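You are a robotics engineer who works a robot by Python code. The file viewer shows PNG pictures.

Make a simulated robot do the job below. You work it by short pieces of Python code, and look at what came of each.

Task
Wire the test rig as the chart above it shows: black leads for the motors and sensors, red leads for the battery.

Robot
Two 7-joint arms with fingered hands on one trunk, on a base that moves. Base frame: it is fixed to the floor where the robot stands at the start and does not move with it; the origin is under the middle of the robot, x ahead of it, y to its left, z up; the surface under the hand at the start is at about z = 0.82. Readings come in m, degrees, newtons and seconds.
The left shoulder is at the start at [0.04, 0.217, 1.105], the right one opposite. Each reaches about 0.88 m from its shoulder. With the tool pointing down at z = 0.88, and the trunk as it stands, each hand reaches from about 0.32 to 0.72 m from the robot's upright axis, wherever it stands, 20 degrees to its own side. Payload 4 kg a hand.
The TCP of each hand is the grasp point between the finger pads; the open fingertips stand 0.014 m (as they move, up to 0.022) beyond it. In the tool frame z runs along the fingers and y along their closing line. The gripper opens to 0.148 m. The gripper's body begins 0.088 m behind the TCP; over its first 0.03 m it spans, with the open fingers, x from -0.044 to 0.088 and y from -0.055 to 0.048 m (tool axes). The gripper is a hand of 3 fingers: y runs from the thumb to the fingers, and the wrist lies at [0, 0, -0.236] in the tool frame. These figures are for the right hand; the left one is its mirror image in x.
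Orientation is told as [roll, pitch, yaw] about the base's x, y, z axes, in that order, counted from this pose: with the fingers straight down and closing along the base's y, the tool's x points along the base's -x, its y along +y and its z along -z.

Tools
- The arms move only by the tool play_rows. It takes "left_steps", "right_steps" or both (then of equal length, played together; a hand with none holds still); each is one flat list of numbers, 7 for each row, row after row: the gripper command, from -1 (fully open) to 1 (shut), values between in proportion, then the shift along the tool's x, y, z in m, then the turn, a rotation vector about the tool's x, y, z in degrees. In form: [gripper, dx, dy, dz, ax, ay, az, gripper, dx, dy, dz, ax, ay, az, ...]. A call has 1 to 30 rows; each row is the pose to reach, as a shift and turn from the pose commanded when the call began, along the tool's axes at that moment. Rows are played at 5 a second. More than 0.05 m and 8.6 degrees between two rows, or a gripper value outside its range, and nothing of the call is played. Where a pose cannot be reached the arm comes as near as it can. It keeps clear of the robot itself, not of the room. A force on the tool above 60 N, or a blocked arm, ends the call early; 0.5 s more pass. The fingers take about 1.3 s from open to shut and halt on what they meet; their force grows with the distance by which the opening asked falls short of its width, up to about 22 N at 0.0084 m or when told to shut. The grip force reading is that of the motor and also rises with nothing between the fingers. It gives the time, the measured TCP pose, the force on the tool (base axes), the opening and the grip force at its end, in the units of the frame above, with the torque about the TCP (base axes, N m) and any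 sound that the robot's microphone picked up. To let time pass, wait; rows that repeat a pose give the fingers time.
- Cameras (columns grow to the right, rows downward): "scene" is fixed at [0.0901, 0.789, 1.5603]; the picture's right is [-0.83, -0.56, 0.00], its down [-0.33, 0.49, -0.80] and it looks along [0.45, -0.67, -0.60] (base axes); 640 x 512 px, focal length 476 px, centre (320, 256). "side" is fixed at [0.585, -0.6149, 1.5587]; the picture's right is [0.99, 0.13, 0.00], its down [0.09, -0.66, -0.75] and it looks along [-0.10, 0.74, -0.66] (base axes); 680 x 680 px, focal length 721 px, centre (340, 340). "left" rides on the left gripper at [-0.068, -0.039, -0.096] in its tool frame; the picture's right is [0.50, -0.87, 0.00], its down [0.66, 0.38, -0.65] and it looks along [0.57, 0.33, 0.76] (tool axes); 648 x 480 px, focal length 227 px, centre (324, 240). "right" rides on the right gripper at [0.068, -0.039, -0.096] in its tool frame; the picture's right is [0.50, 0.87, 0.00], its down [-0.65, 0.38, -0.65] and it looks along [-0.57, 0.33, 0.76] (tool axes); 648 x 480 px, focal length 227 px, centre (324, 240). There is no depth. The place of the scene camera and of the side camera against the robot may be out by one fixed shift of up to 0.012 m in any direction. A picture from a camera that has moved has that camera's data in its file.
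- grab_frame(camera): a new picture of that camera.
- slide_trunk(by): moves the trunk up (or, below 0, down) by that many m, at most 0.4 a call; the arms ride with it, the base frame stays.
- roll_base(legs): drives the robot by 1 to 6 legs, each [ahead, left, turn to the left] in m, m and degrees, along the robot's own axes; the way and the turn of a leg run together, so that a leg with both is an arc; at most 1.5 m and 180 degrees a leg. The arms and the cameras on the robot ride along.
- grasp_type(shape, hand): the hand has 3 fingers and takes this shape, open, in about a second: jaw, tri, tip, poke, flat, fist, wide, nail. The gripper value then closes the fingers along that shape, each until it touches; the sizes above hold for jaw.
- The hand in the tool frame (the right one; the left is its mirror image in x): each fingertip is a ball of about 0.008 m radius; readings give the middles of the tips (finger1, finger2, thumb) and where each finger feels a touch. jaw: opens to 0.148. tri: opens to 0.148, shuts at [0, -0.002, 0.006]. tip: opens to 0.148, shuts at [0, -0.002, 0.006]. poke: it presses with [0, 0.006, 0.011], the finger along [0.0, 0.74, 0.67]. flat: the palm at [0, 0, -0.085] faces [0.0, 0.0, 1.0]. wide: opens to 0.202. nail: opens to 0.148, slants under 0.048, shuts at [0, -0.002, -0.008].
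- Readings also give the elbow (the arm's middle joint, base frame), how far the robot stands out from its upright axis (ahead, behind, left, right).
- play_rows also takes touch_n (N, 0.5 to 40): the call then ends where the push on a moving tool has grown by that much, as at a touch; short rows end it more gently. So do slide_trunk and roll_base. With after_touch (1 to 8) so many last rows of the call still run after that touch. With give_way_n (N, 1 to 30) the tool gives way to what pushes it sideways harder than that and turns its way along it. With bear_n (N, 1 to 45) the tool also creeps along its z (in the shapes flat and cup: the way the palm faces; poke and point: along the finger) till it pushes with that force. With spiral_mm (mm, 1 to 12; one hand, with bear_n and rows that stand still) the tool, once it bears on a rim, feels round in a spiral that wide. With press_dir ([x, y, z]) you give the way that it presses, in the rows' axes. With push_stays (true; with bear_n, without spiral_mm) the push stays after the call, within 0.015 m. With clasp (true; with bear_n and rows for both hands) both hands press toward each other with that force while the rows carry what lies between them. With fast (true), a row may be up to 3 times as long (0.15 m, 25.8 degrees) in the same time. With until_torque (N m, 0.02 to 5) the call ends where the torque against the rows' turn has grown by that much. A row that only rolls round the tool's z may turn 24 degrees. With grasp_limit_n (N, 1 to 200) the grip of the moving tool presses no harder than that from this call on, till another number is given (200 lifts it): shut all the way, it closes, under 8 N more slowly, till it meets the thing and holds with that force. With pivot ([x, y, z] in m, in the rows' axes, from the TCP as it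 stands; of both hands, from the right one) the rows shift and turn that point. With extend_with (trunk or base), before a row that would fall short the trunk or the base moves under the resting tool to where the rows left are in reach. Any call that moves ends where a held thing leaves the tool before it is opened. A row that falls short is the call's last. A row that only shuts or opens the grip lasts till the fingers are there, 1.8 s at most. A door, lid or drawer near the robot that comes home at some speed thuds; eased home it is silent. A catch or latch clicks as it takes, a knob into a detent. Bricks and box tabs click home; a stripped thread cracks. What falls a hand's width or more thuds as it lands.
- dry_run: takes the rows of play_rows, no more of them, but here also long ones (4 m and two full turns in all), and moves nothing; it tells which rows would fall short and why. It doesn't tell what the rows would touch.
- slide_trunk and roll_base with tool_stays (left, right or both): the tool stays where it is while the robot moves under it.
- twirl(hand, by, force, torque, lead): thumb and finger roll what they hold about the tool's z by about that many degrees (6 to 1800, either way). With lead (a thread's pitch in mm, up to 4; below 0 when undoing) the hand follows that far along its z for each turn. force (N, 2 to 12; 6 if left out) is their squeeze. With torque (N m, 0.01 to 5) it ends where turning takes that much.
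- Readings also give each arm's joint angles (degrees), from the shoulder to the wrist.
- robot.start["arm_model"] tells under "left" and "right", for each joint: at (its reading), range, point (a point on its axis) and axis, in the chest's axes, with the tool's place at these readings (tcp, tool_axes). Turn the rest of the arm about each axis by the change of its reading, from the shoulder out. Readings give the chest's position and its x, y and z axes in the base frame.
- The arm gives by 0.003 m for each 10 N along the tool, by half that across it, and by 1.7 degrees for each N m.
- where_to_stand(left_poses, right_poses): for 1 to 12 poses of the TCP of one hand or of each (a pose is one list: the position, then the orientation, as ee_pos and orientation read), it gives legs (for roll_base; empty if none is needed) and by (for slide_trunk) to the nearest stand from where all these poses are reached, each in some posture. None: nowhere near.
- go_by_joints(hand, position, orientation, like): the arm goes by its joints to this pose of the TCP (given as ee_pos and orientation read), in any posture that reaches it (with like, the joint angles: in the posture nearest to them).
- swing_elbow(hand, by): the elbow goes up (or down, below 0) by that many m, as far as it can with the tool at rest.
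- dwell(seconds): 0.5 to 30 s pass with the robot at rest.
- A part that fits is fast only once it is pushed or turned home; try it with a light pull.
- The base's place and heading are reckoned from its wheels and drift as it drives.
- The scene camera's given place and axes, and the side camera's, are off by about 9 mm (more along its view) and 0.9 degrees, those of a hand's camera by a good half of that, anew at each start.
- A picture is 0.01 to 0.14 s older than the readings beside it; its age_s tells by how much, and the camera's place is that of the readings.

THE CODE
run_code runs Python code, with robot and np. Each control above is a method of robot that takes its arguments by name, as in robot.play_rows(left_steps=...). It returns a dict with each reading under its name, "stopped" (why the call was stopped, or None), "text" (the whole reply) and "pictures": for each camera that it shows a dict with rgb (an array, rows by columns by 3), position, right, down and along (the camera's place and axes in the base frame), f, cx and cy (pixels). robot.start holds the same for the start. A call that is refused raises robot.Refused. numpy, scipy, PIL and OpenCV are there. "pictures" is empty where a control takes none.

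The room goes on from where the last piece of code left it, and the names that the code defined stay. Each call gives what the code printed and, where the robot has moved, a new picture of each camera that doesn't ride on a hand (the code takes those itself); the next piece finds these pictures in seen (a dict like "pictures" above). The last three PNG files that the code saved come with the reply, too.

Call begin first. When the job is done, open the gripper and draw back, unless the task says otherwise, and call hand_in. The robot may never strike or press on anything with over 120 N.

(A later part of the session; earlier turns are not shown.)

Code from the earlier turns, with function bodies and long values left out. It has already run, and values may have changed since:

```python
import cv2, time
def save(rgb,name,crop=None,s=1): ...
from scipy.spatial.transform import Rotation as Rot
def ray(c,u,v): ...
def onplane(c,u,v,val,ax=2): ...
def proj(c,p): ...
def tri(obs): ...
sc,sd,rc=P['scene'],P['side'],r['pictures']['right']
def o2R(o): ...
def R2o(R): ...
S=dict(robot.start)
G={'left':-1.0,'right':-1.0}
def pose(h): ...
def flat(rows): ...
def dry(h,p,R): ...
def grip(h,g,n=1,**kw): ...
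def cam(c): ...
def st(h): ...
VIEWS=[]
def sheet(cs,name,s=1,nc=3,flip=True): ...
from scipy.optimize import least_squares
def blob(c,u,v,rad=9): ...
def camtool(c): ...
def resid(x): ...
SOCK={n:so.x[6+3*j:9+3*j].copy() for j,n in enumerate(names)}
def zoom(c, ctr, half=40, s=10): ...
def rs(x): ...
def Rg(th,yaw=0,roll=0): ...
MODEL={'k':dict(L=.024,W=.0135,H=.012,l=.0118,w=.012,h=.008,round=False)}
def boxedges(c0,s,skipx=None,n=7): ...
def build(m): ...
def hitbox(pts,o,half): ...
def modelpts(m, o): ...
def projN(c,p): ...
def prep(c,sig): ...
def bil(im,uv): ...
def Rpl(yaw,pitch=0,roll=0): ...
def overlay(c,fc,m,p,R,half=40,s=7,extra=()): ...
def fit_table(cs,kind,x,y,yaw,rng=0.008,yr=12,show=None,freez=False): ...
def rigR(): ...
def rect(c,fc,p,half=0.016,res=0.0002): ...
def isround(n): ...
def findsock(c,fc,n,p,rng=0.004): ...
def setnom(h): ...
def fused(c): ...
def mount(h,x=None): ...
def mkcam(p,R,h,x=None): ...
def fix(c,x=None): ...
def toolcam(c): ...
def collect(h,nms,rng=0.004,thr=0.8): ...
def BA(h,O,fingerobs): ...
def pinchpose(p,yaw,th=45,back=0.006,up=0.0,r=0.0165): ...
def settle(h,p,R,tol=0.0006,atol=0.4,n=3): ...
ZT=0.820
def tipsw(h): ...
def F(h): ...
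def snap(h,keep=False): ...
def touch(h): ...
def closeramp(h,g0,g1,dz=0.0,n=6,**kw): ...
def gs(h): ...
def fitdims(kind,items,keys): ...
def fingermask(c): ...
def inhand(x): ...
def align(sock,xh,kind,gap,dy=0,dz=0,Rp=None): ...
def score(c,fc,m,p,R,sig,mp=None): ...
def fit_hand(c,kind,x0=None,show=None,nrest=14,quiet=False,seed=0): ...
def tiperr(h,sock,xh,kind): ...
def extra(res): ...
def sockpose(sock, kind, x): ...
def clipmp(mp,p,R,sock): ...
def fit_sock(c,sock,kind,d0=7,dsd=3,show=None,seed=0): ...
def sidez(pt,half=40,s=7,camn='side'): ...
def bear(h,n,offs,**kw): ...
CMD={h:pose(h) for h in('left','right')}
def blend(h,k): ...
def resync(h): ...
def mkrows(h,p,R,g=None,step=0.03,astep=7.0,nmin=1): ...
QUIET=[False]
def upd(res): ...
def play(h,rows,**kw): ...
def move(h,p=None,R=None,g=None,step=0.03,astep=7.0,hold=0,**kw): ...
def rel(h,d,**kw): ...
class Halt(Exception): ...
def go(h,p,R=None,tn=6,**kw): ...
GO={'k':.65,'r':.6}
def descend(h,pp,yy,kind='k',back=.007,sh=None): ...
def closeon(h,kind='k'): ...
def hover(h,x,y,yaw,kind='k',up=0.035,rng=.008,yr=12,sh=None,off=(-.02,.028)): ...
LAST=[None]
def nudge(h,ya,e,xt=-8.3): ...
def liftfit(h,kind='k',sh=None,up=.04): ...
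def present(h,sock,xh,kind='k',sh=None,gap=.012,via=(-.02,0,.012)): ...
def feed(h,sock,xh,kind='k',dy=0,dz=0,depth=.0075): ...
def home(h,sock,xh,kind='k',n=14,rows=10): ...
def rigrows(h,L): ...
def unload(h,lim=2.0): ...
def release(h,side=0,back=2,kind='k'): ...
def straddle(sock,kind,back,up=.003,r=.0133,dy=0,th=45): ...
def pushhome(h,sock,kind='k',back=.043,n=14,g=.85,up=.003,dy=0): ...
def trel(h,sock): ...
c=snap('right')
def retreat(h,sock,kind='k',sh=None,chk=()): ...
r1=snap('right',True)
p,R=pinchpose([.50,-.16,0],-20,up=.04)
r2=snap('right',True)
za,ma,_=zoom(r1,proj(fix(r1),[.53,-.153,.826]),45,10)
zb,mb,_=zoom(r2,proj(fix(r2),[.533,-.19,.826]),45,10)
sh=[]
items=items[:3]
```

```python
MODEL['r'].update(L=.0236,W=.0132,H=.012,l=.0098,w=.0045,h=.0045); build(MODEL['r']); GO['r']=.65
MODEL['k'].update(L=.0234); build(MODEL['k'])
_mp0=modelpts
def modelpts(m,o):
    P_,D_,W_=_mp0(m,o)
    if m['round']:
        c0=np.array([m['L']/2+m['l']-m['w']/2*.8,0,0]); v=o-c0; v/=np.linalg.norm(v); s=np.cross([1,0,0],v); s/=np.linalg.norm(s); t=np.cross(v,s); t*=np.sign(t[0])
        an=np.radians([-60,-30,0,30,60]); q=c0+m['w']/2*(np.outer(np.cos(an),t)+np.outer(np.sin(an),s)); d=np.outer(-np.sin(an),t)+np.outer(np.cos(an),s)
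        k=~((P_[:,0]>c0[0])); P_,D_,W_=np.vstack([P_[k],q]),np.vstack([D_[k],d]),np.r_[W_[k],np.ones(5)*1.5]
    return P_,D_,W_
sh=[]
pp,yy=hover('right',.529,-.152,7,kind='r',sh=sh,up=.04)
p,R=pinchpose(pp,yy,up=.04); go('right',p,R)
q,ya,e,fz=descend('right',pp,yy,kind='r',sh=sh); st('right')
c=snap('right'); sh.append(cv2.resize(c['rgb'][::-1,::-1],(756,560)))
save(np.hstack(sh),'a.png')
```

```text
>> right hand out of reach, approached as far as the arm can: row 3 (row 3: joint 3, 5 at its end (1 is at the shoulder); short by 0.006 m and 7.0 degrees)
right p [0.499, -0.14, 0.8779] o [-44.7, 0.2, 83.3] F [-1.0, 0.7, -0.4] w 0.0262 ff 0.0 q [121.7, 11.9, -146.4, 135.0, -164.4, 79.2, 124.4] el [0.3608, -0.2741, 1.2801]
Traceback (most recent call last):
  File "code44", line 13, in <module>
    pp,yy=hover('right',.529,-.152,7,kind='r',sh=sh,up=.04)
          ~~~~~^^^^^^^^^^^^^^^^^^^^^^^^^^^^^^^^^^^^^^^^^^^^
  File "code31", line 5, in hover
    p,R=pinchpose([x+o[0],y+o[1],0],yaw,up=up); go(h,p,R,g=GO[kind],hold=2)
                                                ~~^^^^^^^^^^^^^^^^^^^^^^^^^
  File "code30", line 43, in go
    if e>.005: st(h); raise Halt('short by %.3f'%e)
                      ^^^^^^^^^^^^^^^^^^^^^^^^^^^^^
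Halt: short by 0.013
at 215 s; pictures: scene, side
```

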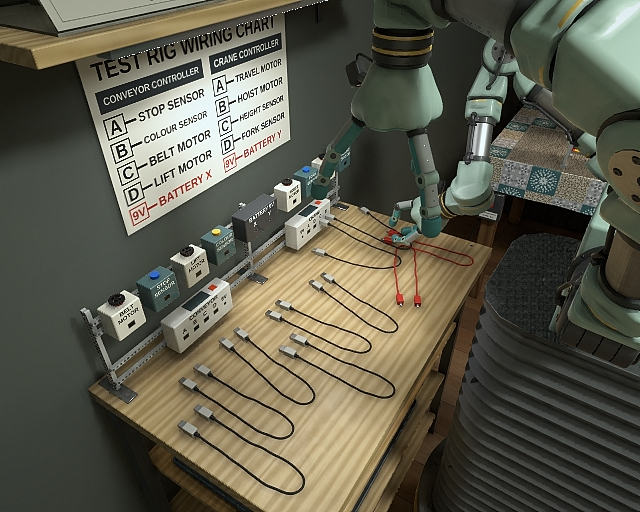

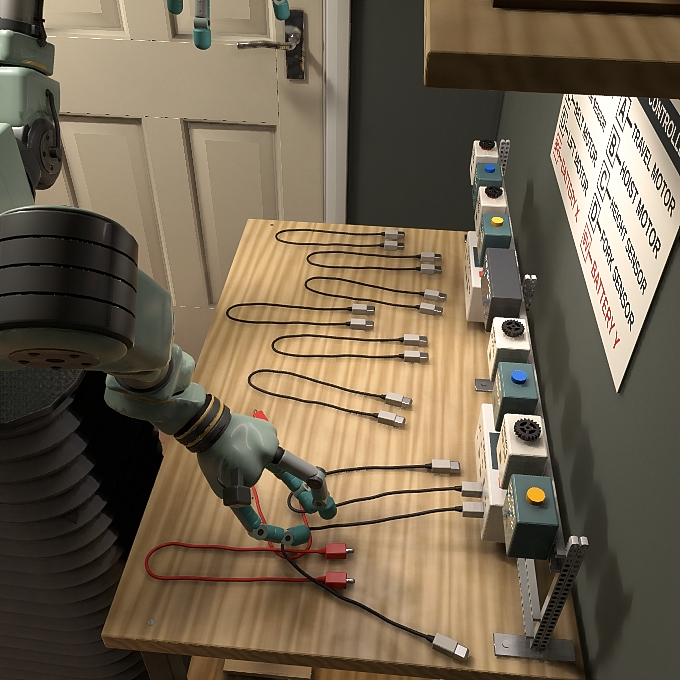

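```python
AM=robot.start['arm_model']
def fk(h,q,ch=None):
    m=AM[h]; R=np.eye(3); t=np.zeros(3); pts=[]
    for i in range(7):
        a_=np.array(m['axis'][i]); a_=a_/np.linalg.norm(a_); p0=np.array(m['point'][i])
        pts.append(R@p0+t)
        Ri=Rot.from_rotvec(a_*np.radians(q[i]-m['at'][i])).as_matrix()
        t=R@(p0-Ri@p0)+t; R=R@Ri
    ch=np.array(S['chest position']) if ch is None else ch
    Ra=np.array(m['tool_axes']).T
    return R@np.array(m['tcp'])+t+ch,R@Ra,np.array(pts)+ch
p_,R_,pts=fk('right',S['right_joint angles']); print(p_,pose('right')[0],R2o(Rot.from_matrix(R_).as_matrix()),pts[3],S['right_elbow'])
def ik(h,p,R,q0,ch=None,w=0.0003):
    rg=np.array(AM[h]['range']); q0=np.clip(np.array(q0,float),rg[:,0]+1,rg[:,1]-1)
    def f(q):
        a_,b_,_=fk(h,q,ch); mg=np.minimum(q-rg[:,0],rg[:,1]-q)
        return np.r_[(a_-p),Rot.from_matrix(b_@R.T).as_rotvec()*.2,(q-q0)*w*.03,np.maximum(0,25-mg)*w*.3]
    s=least_squares(f,q0,bounds=(rg[:,0],rg[:,1]),max_nfev=40); q=s.x
    return q,np.linalg.norm(s.fun[:6]),np.minimum(q-rg[:,0],rg[:,1]-q).min(),fk(h,q,ch)[2][3]
tests=[pinchpose([.529,-.152,0],7),pinchpose([.65,-.26,0],-15),pinchpose([.59,.19,0],0),(SOCK['k9']-[.02,0,-.01],Rg(50,2)),(SOCK['height']-[.02,0,-.01],Rg(50,2)),(SOCK['bY']-[.02,0,-.01],Rg(50,2)),pinchpose([.39,.03,0],110)]
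for dz in [0,.1,.2]:
  ch=np.array([.004,.001,1.104+dz])
  for q0 in [[60,40,-60,110,0,-50,-70],[90,30,-100,110,20,-70,-90],[30,30,-30,110,-60,50,0]]:
    print('dz',dz,q0)
    for p,R in tests:
        q,e,mg,el=ik('right',p,R,q0,ch); print('  ',q.round(0),'%.4f %.0f'%(e,mg),el.round(2))
```

```text
[ 0.4963 -0.1408  0.8825] [ 0.499  -0.14    0.8779] [-45.041    0.0708  83.2987] [ 0.3593 -0.2754  1.2803] [0.3608, -0.2741, 1.2801]
dz 0 [60, 40, -60, 110, 0, -50, -70]
   [  68.   44.  -84.  130.   59. -101.  -70.] 0.0000 14 [ 0.31 -0.45  1.  ]
   [ 66.  41. -73. 102.  59. -98. -76.] 0.0000 42 [ 0.31 -0.44  0.99]
   [  73.  -16.  -88.   70.   61. -106.  -60.] 0.0000 7 [ 0.37 -0.09  1.01]
   [  67.    9.  -69.   89.   52. -103.  -82.] 0.0000 32 [ 0.38 -0.25  0.97]
   [ 84.  40. -73. 102.  73. -91. -94.] 0.0000 42 [ 0.34 -0.43  1.08]
   [  92.   -7.  -85.   71.   73. -100.  -72.] 0.0000 16 [ 0.4  -0.14  1.12]
   [  96.   29. -119.  109.  -58.   36.  -72.] 0.0000 28 [ 0.37 -0.37  1.13]
dz 0 [90, 30, -100, 110, 20, -70, -90]
   [  86.   42. -107.  130.   55.  -90.  -59.] 0.0000 14 [ 0.33 -0.44  1.07]
   [  85.   42. -102.  102.   61.  -84.  -65.] 0.0000 42 [ 0.33 -0.44  1.07]
   [  75.  -16.  -90.   70.   63. -105.  -59.] 0.0000 7 [ 0.37 -0.09  1.02]
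   [ 84.  12. -95.  89.  60. -90. -68.] 0.0000 35 [ 0.4  -0.26  1.06]
   [101.  41. -98. 102.  73. -76. -88.] 0.0000 42 [ 0.33 -0.43  1.16]
   [ 95.  -7. -89.  71.  75. -96. -71.] 0.0000 16 [ 0.4  -0.14  1.14]
   [ 100.   27. -124.  109.  -49.   32.  -77.] 0.0000 23 [ 0.38 -0.36  1.15]
dz 0 [30, 30, -30, 110, -60, 50, 0]
   [ 109.   32. -134.  127. -164.   70.   91.] 0.0183 0 [ 0.35 -0.39  1.19]
   [ 101.   36. -127.  102. -159.   71.   86.] 0.0001 5 [ 0.35 -0.41  1.15]
   [  95.  -21. -119.   70. -146.   82.   83.] 0.0001 2 [ 0.37 -0.06  1.12]
   [ 105.    4. -127.   89. -151.   66.   91.] 0.0001 13 [ 0.4  -0.22  1.18]
   [ 112.   38. -116.  102. -143.   64.   61.] 0.0000 21 [ 0.33 -0.42  1.21]
   [ 107.   -9. -109.   71. -142.   80.   66.] 0.0000 14 [ 0.38 -0.13  1.2 ]
   [  65.   32.  -74.  109. -102.   75.  -63.] 0.0000 35 [ 0.34 -0.39  0.97]
dz 0.1 [60, 40, -60, 110, 0, -50, -70]
   [ 51.  42. -81. 121.  40. -90. -78.] 0.0000 23 [ 0.27 -0.44  1.02]
   [ 54.  38. -72.  94.  44. -85. -80.] 0.0000 50 [ 0.29 -0.42  1.03]
   [ 60. -18. -87.  59.  43. -94. -68.] 0.0001 5 [ 0.34 -0.07  1.04]
   [ 57.   8. -71.  82.  37. -90. -86.] 0.0000 31 [ 0.35 -0.24  1.01]
   [ 73.  40. -76. 101.  58. -82. -93.] 0.0000 43 [ 0.33 -0.43  1.12]
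   [ 79.  -7. -85.  71.  59. -96. -72.] 0.0000 16 [ 0.39 -0.14  1.14]
   [  85.   26. -123.  100.  -56.   30.  -81.] 0.0000 24 [ 0.38 -0.35  1.16]
dz 0.1 [90, 30, -100, 110, 20, -70, -90]
   [  69.   41. -104.  121.   38.  -85.  -63.] 0.0000 23 [ 0.31 -0.43  1.09]
   [  72.   39. -100.   94.   47.  -77.  -65.] 0.0000 47 [ 0.33 -0.42  1.11]
   [ 62. -18. -90.  59.  45. -93. -66.] 0.0001 5 [ 0.34 -0.07  1.05]
   [ 71.  10. -94.  82.  46. -83. -70.] 0.0000 33 [ 0.39 -0.25  1.09]
   [  90.   40. -101.  101.   58.  -70.  -83.] 0.0000 43 [ 0.34 -0.43  1.2 ]
   [ 82.  -7. -90.  71.  61. -94. -70.] 0.0000 16 [ 0.4  -0.14  1.16]
   [  87.   24. -126.  100.  -50.   28.  -84.] 0.0001 21 [ 0.38 -0.35  1.17]
dz 0.1 [30, 30, -30, 110, -60, 50, 0]
   [  97.   28. -135.  115. -164.   63.   93.] 0.0407 0 [ 0.37 -0.37  1.23]
   [  98.   24. -147.   94. -164.   56.  114.] 0.0016 0 [ 0.38 -0.35  1.23]
   [  80.  -23. -122.   59. -156.   78.   85.] 0.0001 0 [ 0.36 -0.05  1.13]
   [  93.    1. -131.   82. -161.   64.   98.] 0.0001 3 [ 0.41 -0.2   1.2 ]
   [ 103.   36. -121.  101. -157.   60.   75.] 0.0001 7 [ 0.35 -0.41  1.26]
   [ 100.  -12. -120.   71. -144.   72.   80.] 0.0000 11 [ 0.39 -0.12  1.26]
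   [  56.   31.  -79.  100. -103.   67.  -72.] 0.0000 44 [ 0.32 -0.38  1.03]
dz 0.2 [60, 40, -60, 110, 0, -50, -70]
   [ 41.  38. -82. 106.  23. -75. -81.] 0.0000 38 [ 0.25 -0.42  1.08]
   [ 46.  32. -73.  80.  29. -70. -82.] 0.0000 55 [ 0.28 -0.39  1.09]
   [ 51. -23. -90.  39.  27. -72. -73.] 0.0035 0 [ 0.29 -0.05  1.1 ]
   [ 50.   5. -74.  68.  23. -72. -88.] 0.0000 28 [ 0.33 -0.22  1.08]
   [ 63.  38. -78.  95.  44. -71. -93.] 0.0000 49 [ 0.32 -0.42  1.17]
   [ 68.  -8. -86.  64.  43. -86. -76.] 0.0000 15 [ 0.37 -0.13  1.17]
   [  72.   22. -122.   86.  -51.   30.  -95.] 0.0000 25 [ 0.37 -0.33  1.18]
dz 0.2 [90, 30, -100, 110, 20, -70, -90]
   [  56.   37. -104.  106.   23.  -74.  -64.] 0.0000 38 [ 0.29 -0.42  1.13]
   [ 60.  33. -98.  80.  34. -66. -65.] 0.0000 49 [ 0.32 -0.39  1.14]
   [ 51. -23. -90.  39.  27. -72. -73.] 0.0035 0 [ 0.29 -0.05  1.1 ]
   [ 62.   6. -96.  68.  32. -70. -72.] 0.0000 29 [ 0.36 -0.23  1.13]
   [  78.   38. -101.   95.   43.  -64.  -80.] 0.0000 46 [ 0.34 -0.42  1.24]
   [ 70.  -8. -90.  64.  46. -85. -73.] 0.0000 15 [ 0.38 -0.13  1.18]
   [  73.   21. -124.   86.  -49.   30.  -97.] 0.0000 23 [ 0.37 -0.33  1.19]
dz 0.2 [30, 30, -30, 110, -60, 50, 0]
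   [  75.   35. -119.  100. -164.   54.   76.] 0.0562 0 [ 0.34 -0.4   1.21]
   [  84.   19. -147.   78. -164.   50.  118.] 0.0107 0 [ 0.39 -0.32  1.25]
   [  64.  -23. -120.   44. -164.   66.   84.] 0.0118 0 [ 0.33 -0.05  1.15]
   [  82.   -5. -140.   68. -164.   56.  109.] 0.0003 0 [ 0.4  -0.17  1.23]
   [  95.   31. -128.   94. -164.   52.   88.] 0.0082 0 [ 0.37 -0.39  1.32]
   [  89.  -15. -126.   64. -151.   67.   87.] 0.0001 8 [ 0.39 -0.1   1.29]
   [  48.   26.  -81.   86. -101.   62.  -84.] 0.0000 49 [ 0.3  -0.35  1.08]
at 215 s; pictures: none, as the robot has not moved
```

```python
resync('right'); rel('right',[0,0,.05],touch_n=5)
move('right',[.52,-.17,1.04],Rg(50,0),step=.025)
upd(robot.slide_trunk(by=.08)); resync('right'); resync('left')
p,R=np.array([.52,-.2,1.12]),Rg(55,0)
q,e,mg,el=ik('right',p,R,[85,42,-100,120,60,-85,-65]); print(q,e,mg,el)
res=upd(robot.go_by_joints(hand='right',position=[float(v) for v in p],orientation=[float(v) for v in R2o(R)],like=[float(v) for v in q])); resync('right'); st('right')
```

```text
[ 109.1468   49.6232  -97.97    138.7104   80.4059 -103.1111  -55.3037] 4.4851108182201026e-05 5.289552275463649 [ 0.2864 -0.4762  1.2709]
right p [0.5213, -0.1996, 1.1191] o [-55.1, 0.1, 90.1] F [-0.1, 0.3, 1.3] w 0.0263 ff 0.0 q [109.9, 49.9, -98.1, 139.2, 80.7, -103.2, -55.1] el [0.2889, -0.4772, 1.2729]
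at 227 s; pictures: scene, side
```

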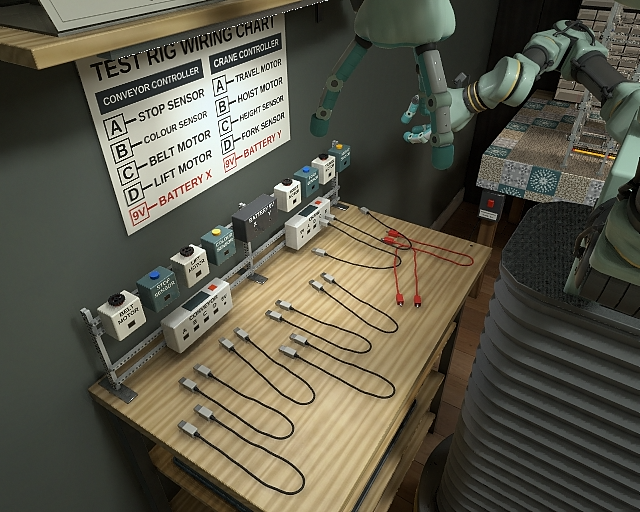

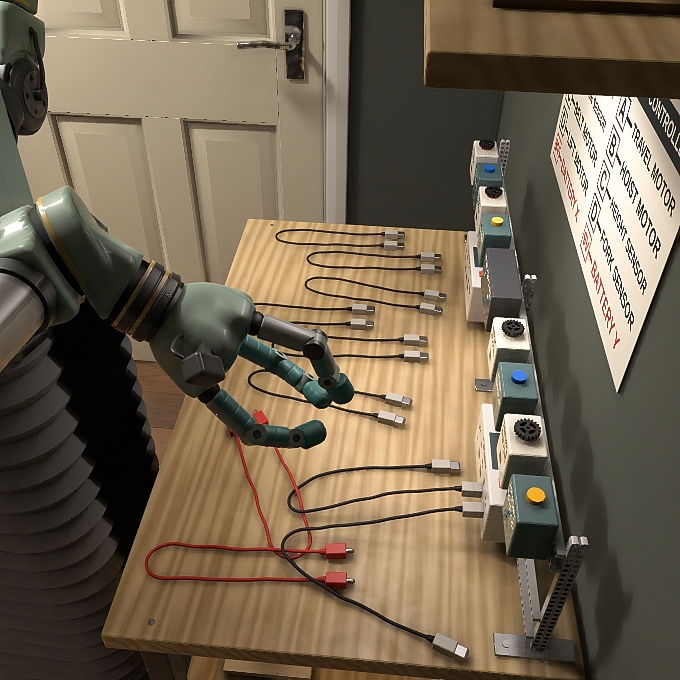

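```python
def checksock(c,nms):
    for n in nms:
        r_=findsock(c,fix(c),n,SOCK[n])
        if r_: print(n,((r_[0]-SOCK[n])*1000).round(1),'%.2f'%r_[1],end='; ')
    print()
go('right',[.62,0.03,.93],Rg(50,0),hold=2); c=snap('right'); checksock(c,['k9','kA','kB','fork','hoist']); st('right')
go('right',[.55,-.1,.93],Rg(45,0))
sh=[]
pp,yy=hover('right',.529,-.152,7,kind='r',sh=sh,up=.04)
p,R=pinchpose(pp,yy,up=.04); go('right',p,R)
q,ya,e,fz=descend('right',pp,yy,kind='r',sh=sh); print(S['right_joint angles'])
c=snap('right'); sh.append(cv2.resize(c['rgb'][::-1,::-1],(756,560)))
save(np.hstack(sh),'a.png')
```

```text
k9 [ 0.  -0.2  0.6] 0.95; kA [ 0.  -0.2  0.6] 0.99; kB [ 0.  -0.2  0.6] 0.99; hoist [ 0.  -0.2  0.4] 0.99; 
right p [np.float64(0.6189440156776534), np.float64(0.030861297275746245), np.float64(0.9303201329738028)] o [np.float64(-49.859925084323066), np.float64(0.1242618333753078), np.float64(89.88620203166442)] F [0.6, 0.1, -0.5] w 0.0263 ff 0.1 q [85.9, 8.0, -104.2, 96.6, 62.8, -97.2, -49.5] el [0.4062, -0.2383, 1.1561]
plug [ 0.5306 -0.1521  0.826 ] yaw 8.7 score 0.70
plug [ 0.5299 -0.1512  0.826 ] yaw 9.1 score 0.66
finger z [0.0092 0.0103] mid rel plug [-6.8  0.3  3.7] F [1.  0.7 1.6] ['right_touch: [[0.032, 0.0115, 0.0009], -, -]']
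[77.6, 40.8, -112.6, 123.0, 39.6, -82.2, -58.9]
at 256 s; pictures: scene, side, a.png
```

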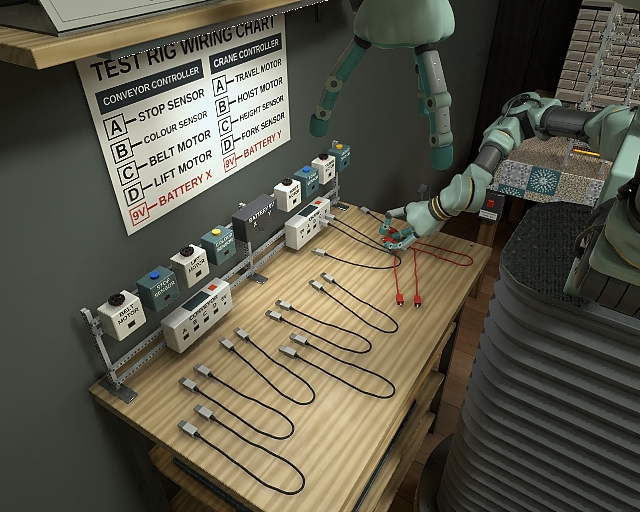

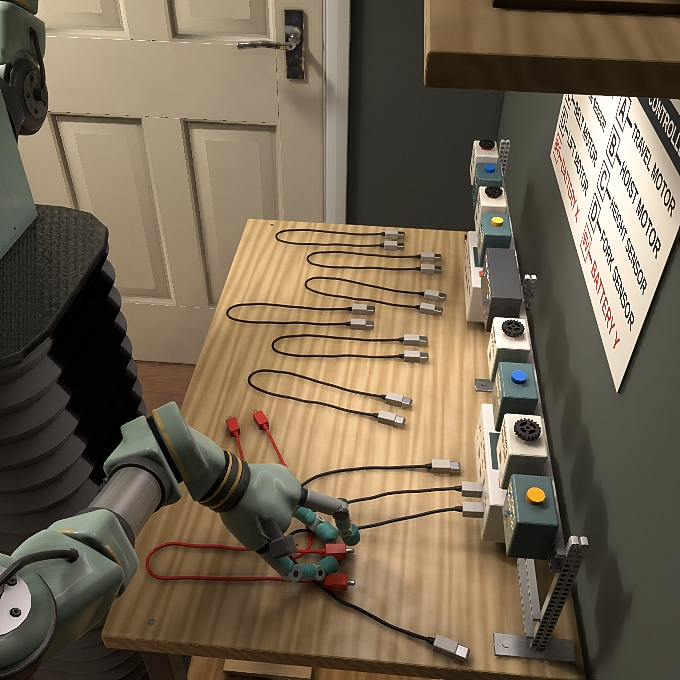

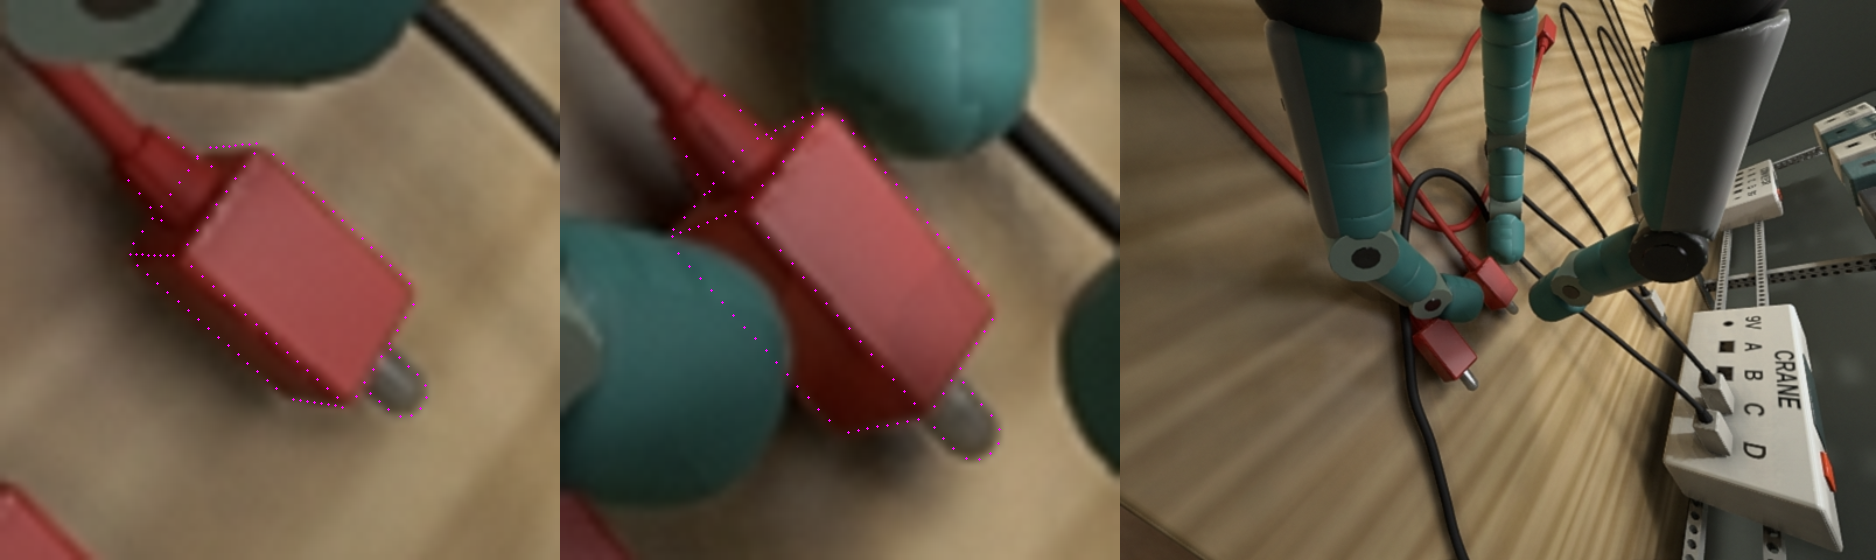

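```python
sh=[]
rel('right',Rpl(ya)@[-.0015,0,-.001],hold=1); print((tipsw('right')[:2,2]-ZT),F('right'))
closeon('right','r'); xh=liftfit('right','r',sh=sh,up=.03)
go('right',[.56,-.14,.895],Rg(45,2),tn=4); print(F('right'))
go('right',[.60,0.0,.895],Rg(45,2),tn=4); print(F('right'))
xh=present('right','k9',xh,'r',sh=sh); gs('right')
save(np.hstack(sh),'a.png')
```

```text
[0.0096 0.0109] [1. 0. 2.]
w 0.0114 ff 22.3 F [ 0.3 -0.3 -0.1] tips [[0.0124, 0.0035, 0.0047], [-0.0118, 0.0021, 0.0037], [-0.0003, -0.0043, 0.0007]] ['right_touch: [[0.0065, 0.0021, 0.0052], [-0.0073, 0.0018, 0.0043], [0.0006, -0.0012, 0.0061]]']
inhand [  9.   -0.2 -11.1  -2.7   5.4  -1.7] sd [0.1 0.1 0.3 0.7 0.3 0.6] sc 0.51 pin [ 1.8 -0.1 -4.5]
[ 0.2  1.  -0.6]
[ 0.1 -0.3 -0.2]
inhand [  8.2  -0.9 -11.8  -2.4   7.2  -1.1] sd [0.1 0.  0.1 0.2 0.2 0.1] sc 0.49 pin [ 1.3 -0.5 -4.9]
sock seen [0.  0.  0.4] 0.94 tip [-11.6  -0.4  -1. ] q [80.1, 13.2, -105.3, 92.1, 48.5, -81.1, -58.6]
w 0.0095 ff 21.5 F [-0.1  0.3 -0.3] tips [[0.012, 0.003, 0.0047], [-0.011, 0.0021, 0.0041], [-0.0003, -0.0013, -0.0005]] ['right_touch: [[0.0075, 0.0027, 0.0052], [-0.0072, 0.0022, 0.004], [-0.0014, 0.0014, 0.0053]]']
at 276 s; pictures: scene, side, a.png
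```

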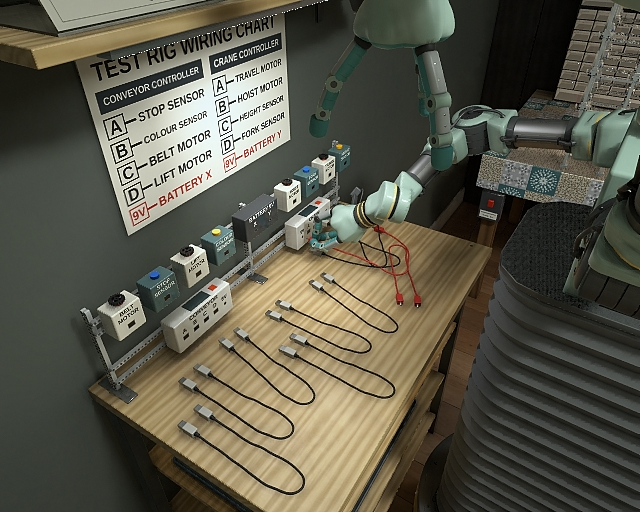

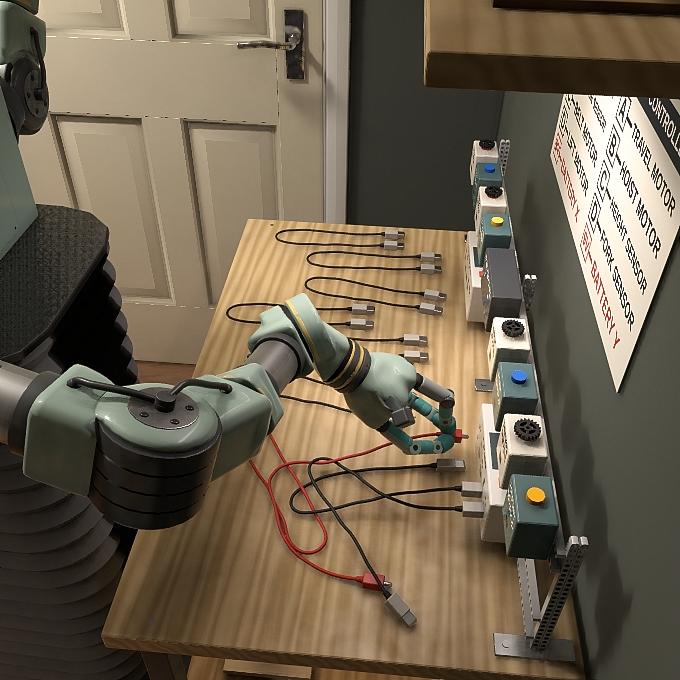

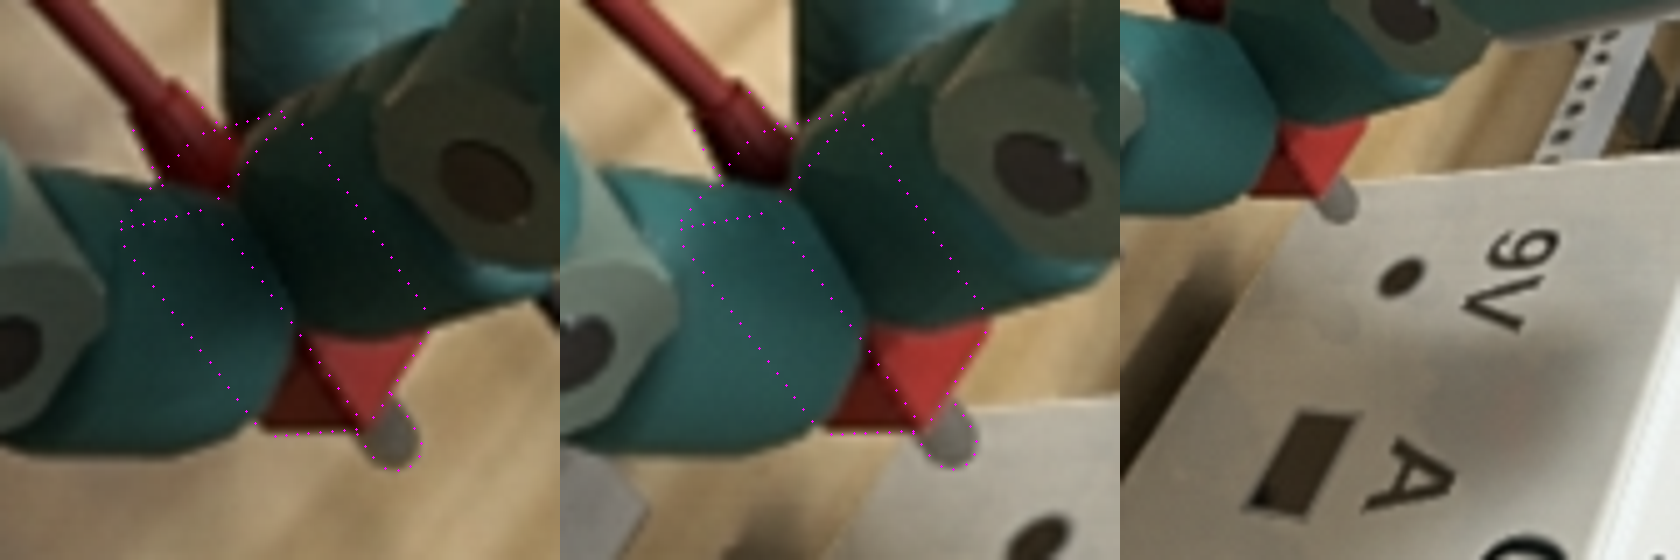

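```python
sh=[]
e=feed('right','k9',xh,'r',depth=.006); gs('right')
c=snap('right'); x=fit_sock(c,'k9','r',d0=max(e[0],1),dsd=2,show=sh); sh.append(zoom(c,(305,195),40,7)[0]); save(np.hstack(sh),'a.png')
```

```text
fed [ 2.4 -0.8  0.2] F [-0.2  0.4  1. ] stop
w 0.0095 ff 22.7 F [-0.2  0.4  1. ] tips [[0.012, 0.003, 0.0047], [-0.0105, 0.0032, 0.0048], [-0.0004, -0.0025, 0.0008]] ['right_touch: [[0.007, 0.0036, 0.0047], [-0.007, 0.0032, 0.0033], [0.0004, 0.0003, 0.0061]]']
insock k9 [ 3.2 -0.   0.2  0.4 -1.6  0.8] sd [0.4 0.1 0.1 0.7 1.3 1.1] sc 0.41
at 279 s; pictures: scene, side, a.png
```

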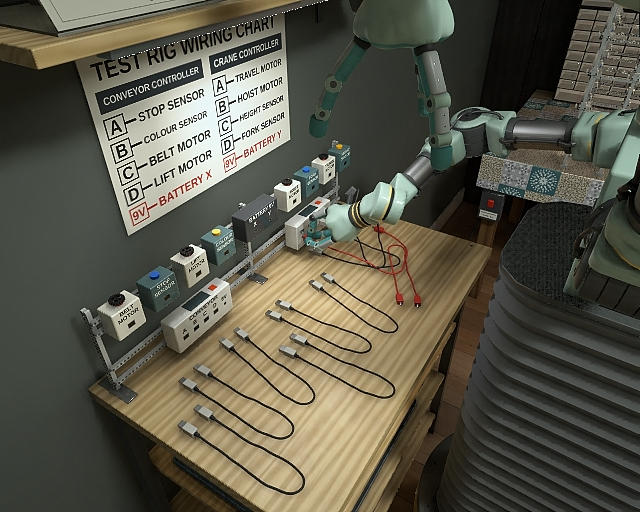

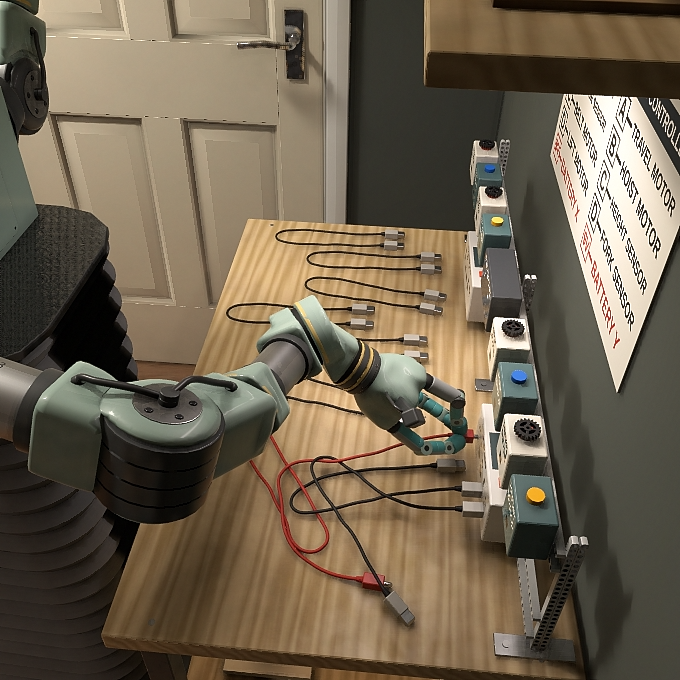

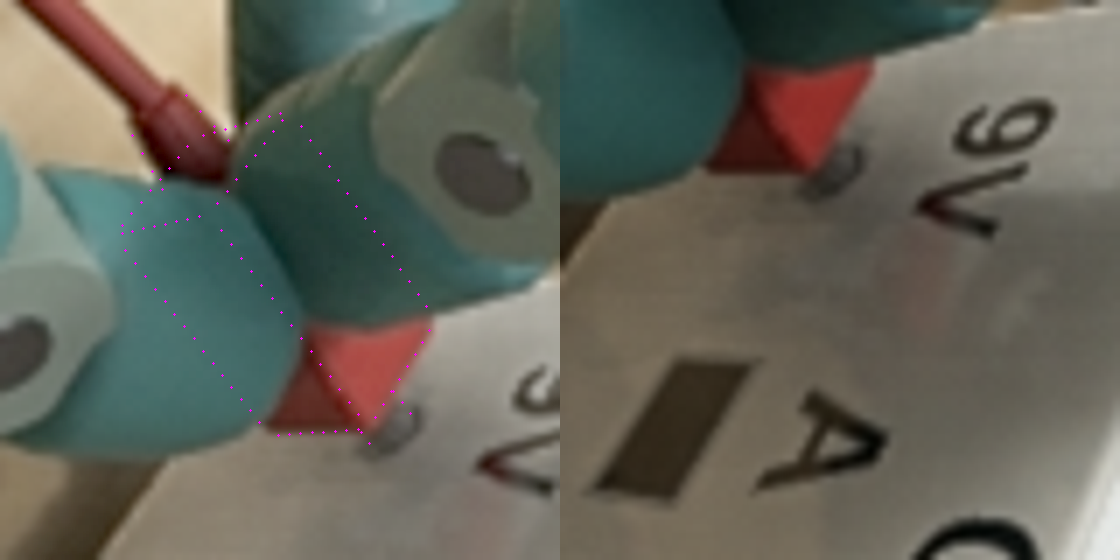

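```python
def shove(h,sock,xh=None,kind='k',n=6,d=.003,fmax=15,dmax=None):
    for i in range(n):
        res=rel(h,rigR()@[d,0,0],step=.001,hold=1)
        e=tiperr(h,sock,xh,kind) if xh is not None else trel(h,sock)[:2].mean(0).round(1)
        print('  shove',e,F(h),S[h+'_width'])
        if any('heard' in l for l in extra(res)): return True
        if F(h)[0]<-fmax or res.get('stopped') or (dmax is not None and e[0]>dmax): return False
    return False
sh=[]
ok=shove('right','k9',xh,'r'); gs('right')
c=snap('right'); x=fit_sock(c,'k9','r',d0=8,dsd=2,show=sh); sh.append(sidez(SOCK['k9']-[.02,0,0])); save(np.hstack(sh),'a.png')
```

```text
shove [ 3.  -1.1  0. ] [-4.6 -0.3  0.5] 0.0093
  shove [ 5.6 -0.2  0.8] [-7.6 -1.3  2.6] 0.0091
>> heard: snap
  shove [ 9.6 -0.6  0.9] [-6.3 -0.7  4.1] 0.009
w 0.009 ff 22.0 F [-6.3 -0.7  4.1] tips [[0.012, 0.003, 0.0047], [-0.0105, 0.0032, 0.0048], [-0.0004, -0.0025, 0.0008]] ['right_touch: [[0.0071, 0.0022, 0.0053], [-0.0062, 0.0027, 0.0039], [0.0, -0.0002, 0.0056]]']
insock k9 [ 9.7  0.2  0.4 -0.  -2.6 -2. ] sd [0.1 0.1 0.1 0.6 1.2 0.5] sc 0.41
at 282 s; pictures: scene, side, a.png
```

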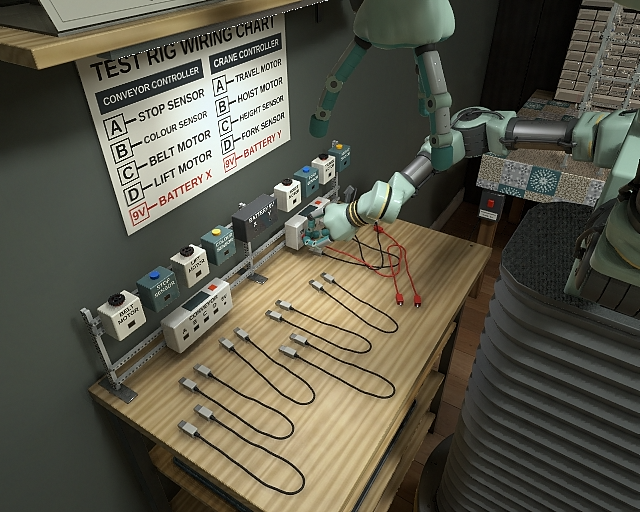

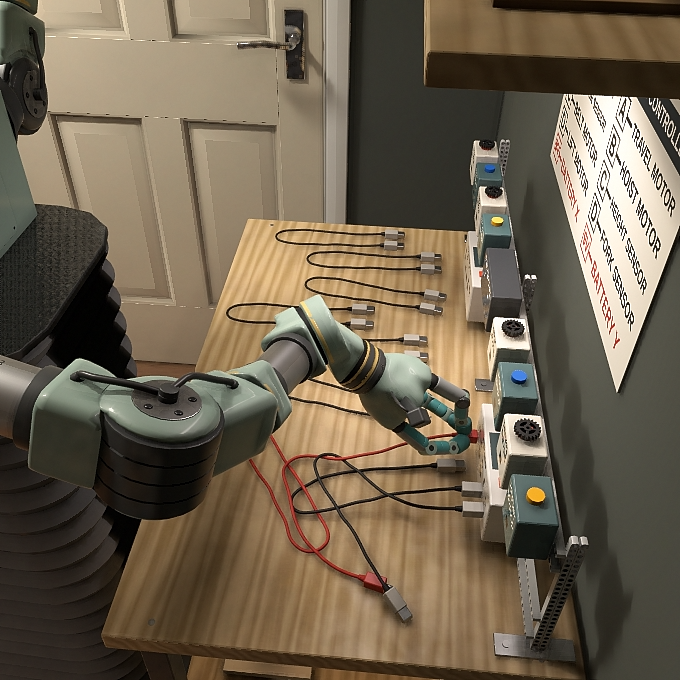

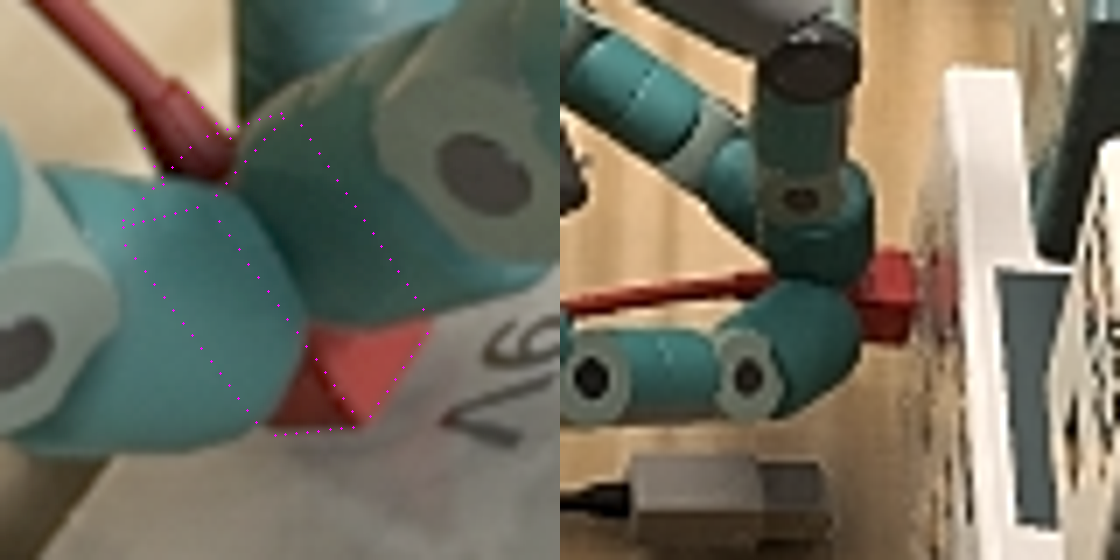

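```python
def letgo(h,sock,kind='k',sh=None):
    unload(h); QUIET[0]=True
    tgt=CMD[h][0]+rigR()@np.array([-13,0,7])*.001; R=CMD[h][1]
    res=play(h,rigrows(h,[(.74,(-1.5,0,0)),(.72,(-4,0,1)),(.72,(-8,0,3)),(.72,(-11,0,5)),(.7,(-13,0,7))]))
    if res.get('stopped'): move(h,tgt,R,g=.7,step=.003)
    QUIET[0]=False
    sg=1 if h=='right' else -1
    rel(h,[-.008,0,.018],g=GO[kind],step=.006); rel(h,[-.005,.015*sg,.003],hold=2,touch_n=5)
    c=snap(h); LAST[0]=c
    return fit_sock(c,sock,kind,d0=MODEL[kind]['l']*1000-1,dsd=2,show=sh)
def ortho(c,x0,x1,y0,y1,z=0.826,res=.0005,grid=True):
    fc=fix(c) if 'h' in c else c
    xs=np.arange(x1,x0,-res); ys=np.arange(y1,y0,-res); Y,X=np.meshgrid(ys,xs)
    Pw=np.stack([X,Y,np.full_like(X,z)],-1).reshape(-1,3); uv=projN(fc,Pw); uv[(Pw-fc['position'])@fc['along']<.01]=-50
    im=cv2.remap(c['rgb'],(uv[:,0]-.5).reshape(X.shape).astype(np.float32),(uv[:,1]-.5).reshape(X.shape).astype(np.float32),cv2.INTER_CUBIC).copy()
    if grid:
        for x in np.arange(np.ceil(x0/.05)*.05,x1,.05):
            for y in np.arange(np.ceil(y0/.05)*.05,y1,.05):
                u,v=int((y1-y)/res),int((x1-x)/res); cv2.drawMarker(im,(u,v),(0,80,255),cv2.MARKER_CROSS,7,1)
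            cv2.putText(im,'%.2f'%x,(2,int((x1-x)/res)+4),0,.45,(0,0,255),1)
        for y in np.arange(np.ceil(y0/.05)*.05,y1,.05): cv2.putText(im,'%.2f'%y,(int((y1-y)/res)-16,im.shape[0]-4),0,.45,(0,0,255),1)
    return im
# correct the side camera with known points
def sidecal():
    obs=[([.5892,-.0747,.826],(394.3,502.3)),([.591,-.0365,.826],(398.3,479.5)),([.6498,-.2093,.826],(439,610.5)),([.6505,-.249,.826],(440,644.5)),([.530,-.152,.826],(336,551)),([.5358,-.1886,.826],(336.5,580))]
    def mk(x):
        Rc=np.array([sd['right'],sd['down'],sd['along']]).T@Rot.from_rotvec(x[3:]).as_matrix()
        return dict(sd,position=sd['position']+x[:3],right=Rc[:,0],down=Rc[:,1],along=Rc[:,2])
    s=least_squares(lambda x:np.r_[np.concatenate([proj(mk(x),p)-uv for p,uv in obs]),x[:3]/.008*.5,x[3:]/.012*.5],np.zeros(6)); print(s.x,np.std(s.fun[:12])); return mk(s.x)
SD=sidecal()
def sideview(): return dict(SD,rgb=cam('side')['rgb'])
sh=[]; letgo('right','k9','r',sh=sh)
go('right',[.56,0.04,1.0],Rg(35,0),hold=2); c=snap('right')
save(np.hstack([ortho(sideview(),.3,.72,-.3,.15),ortho(c,.3,.72,-.3,.15)]),'a.png'); save(sh[0],'b.png',s=.6)
```

```text
[ 0.0116 -0.0114 -0.0083  0.0225 -0.0018 -0.0065] 0.7853121058535296
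unloaded F [-0.6 -0.6 -0.8]
insock k9 [ 9.1 -0.2 -0.4  1.3  0.8  1.4] sd [0.  0.  0.  0.  0.1 0. ] sc 0.78
at 295 s; pictures: scene, side, a.png, b.png
```

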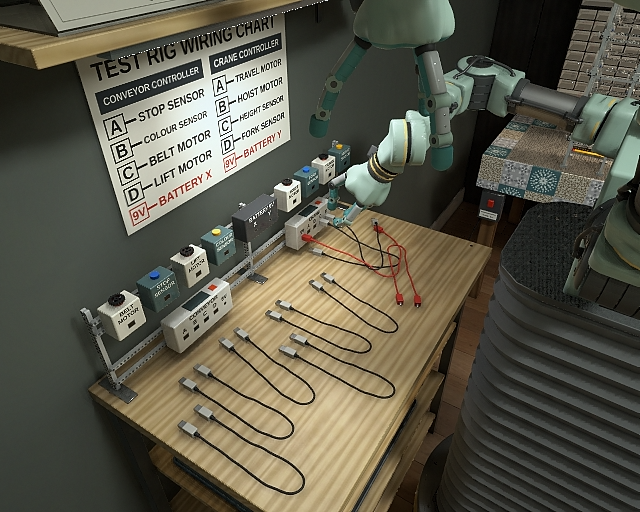

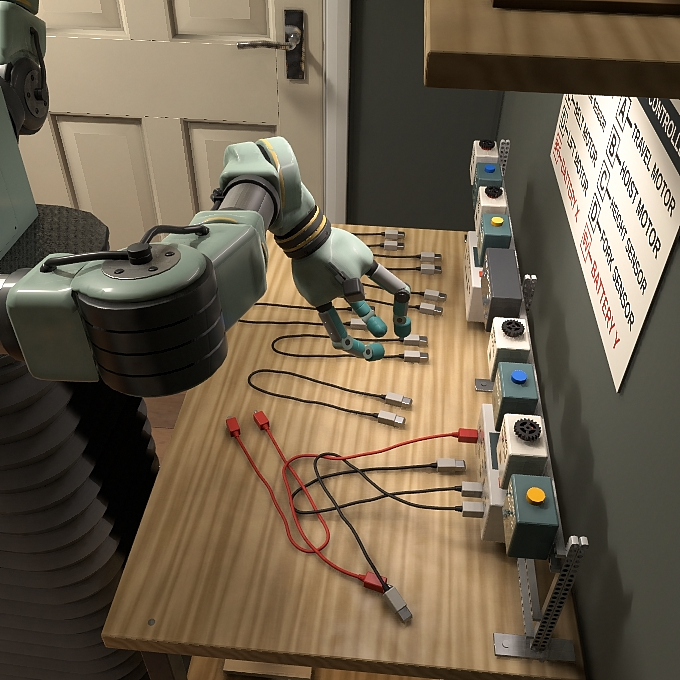

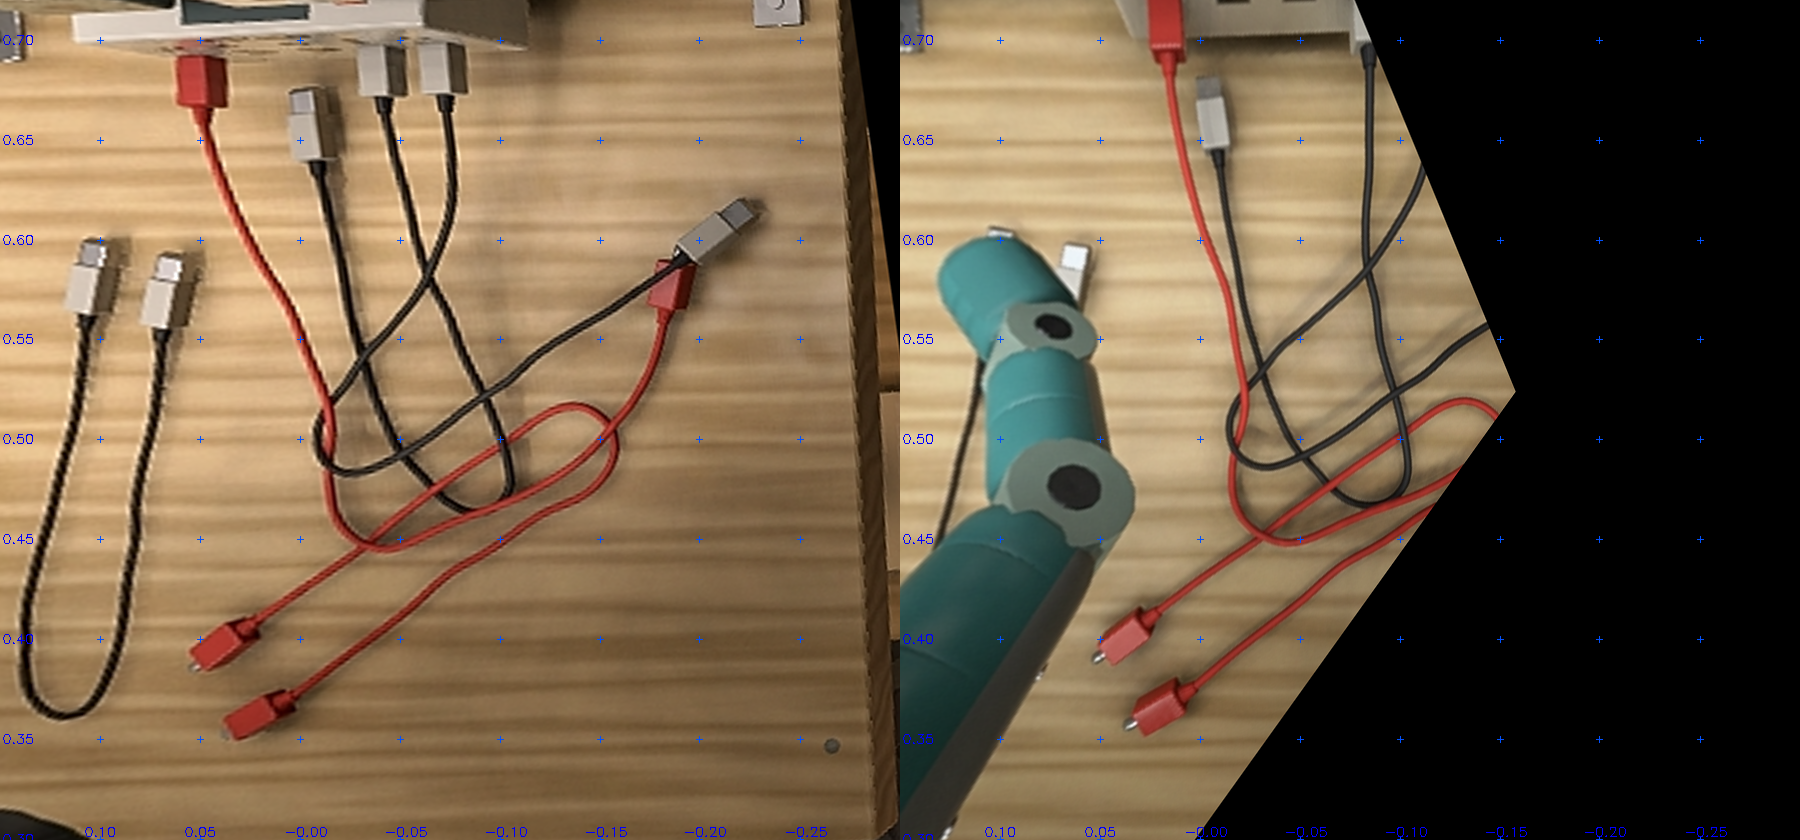

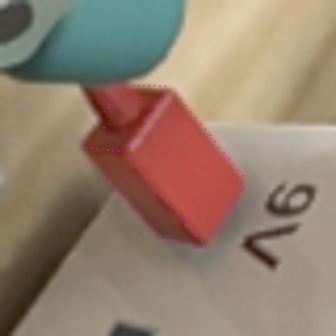

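```python
def big(c,h=560): return cv2.resize(c['rgb'][::-1,::-1],(int(h*1.35),h))
sh=[]
p,R=pinchpose([.58,-.17,0],-52,up=.09); print(dry('right',p,R)); move('right',p,R,step=.02)
pp,yy=hover('right',.603,-.205,-52,sh=sh,rng=.01,up=.04); print(S['right_joint angles'])
sh.append(big(LAST[0])); save(np.hstack(sh),'a.png')
```

```text
every row is in reach
right fingertips at the last pose, as now bent (base frame): [[0.561, -0.175, 0.917], [0.589, -0.153, 0.917], [0.588, -0.181, 0.939]]
plug [ 0.6038 -0.2069  0.826 ] yaw -50.7 score 0.40
[90.7, 11.2, -119.4, 85.5, 93.8, -110.8, -9.4]
at 301 s; pictures: scene, side, a.png
```

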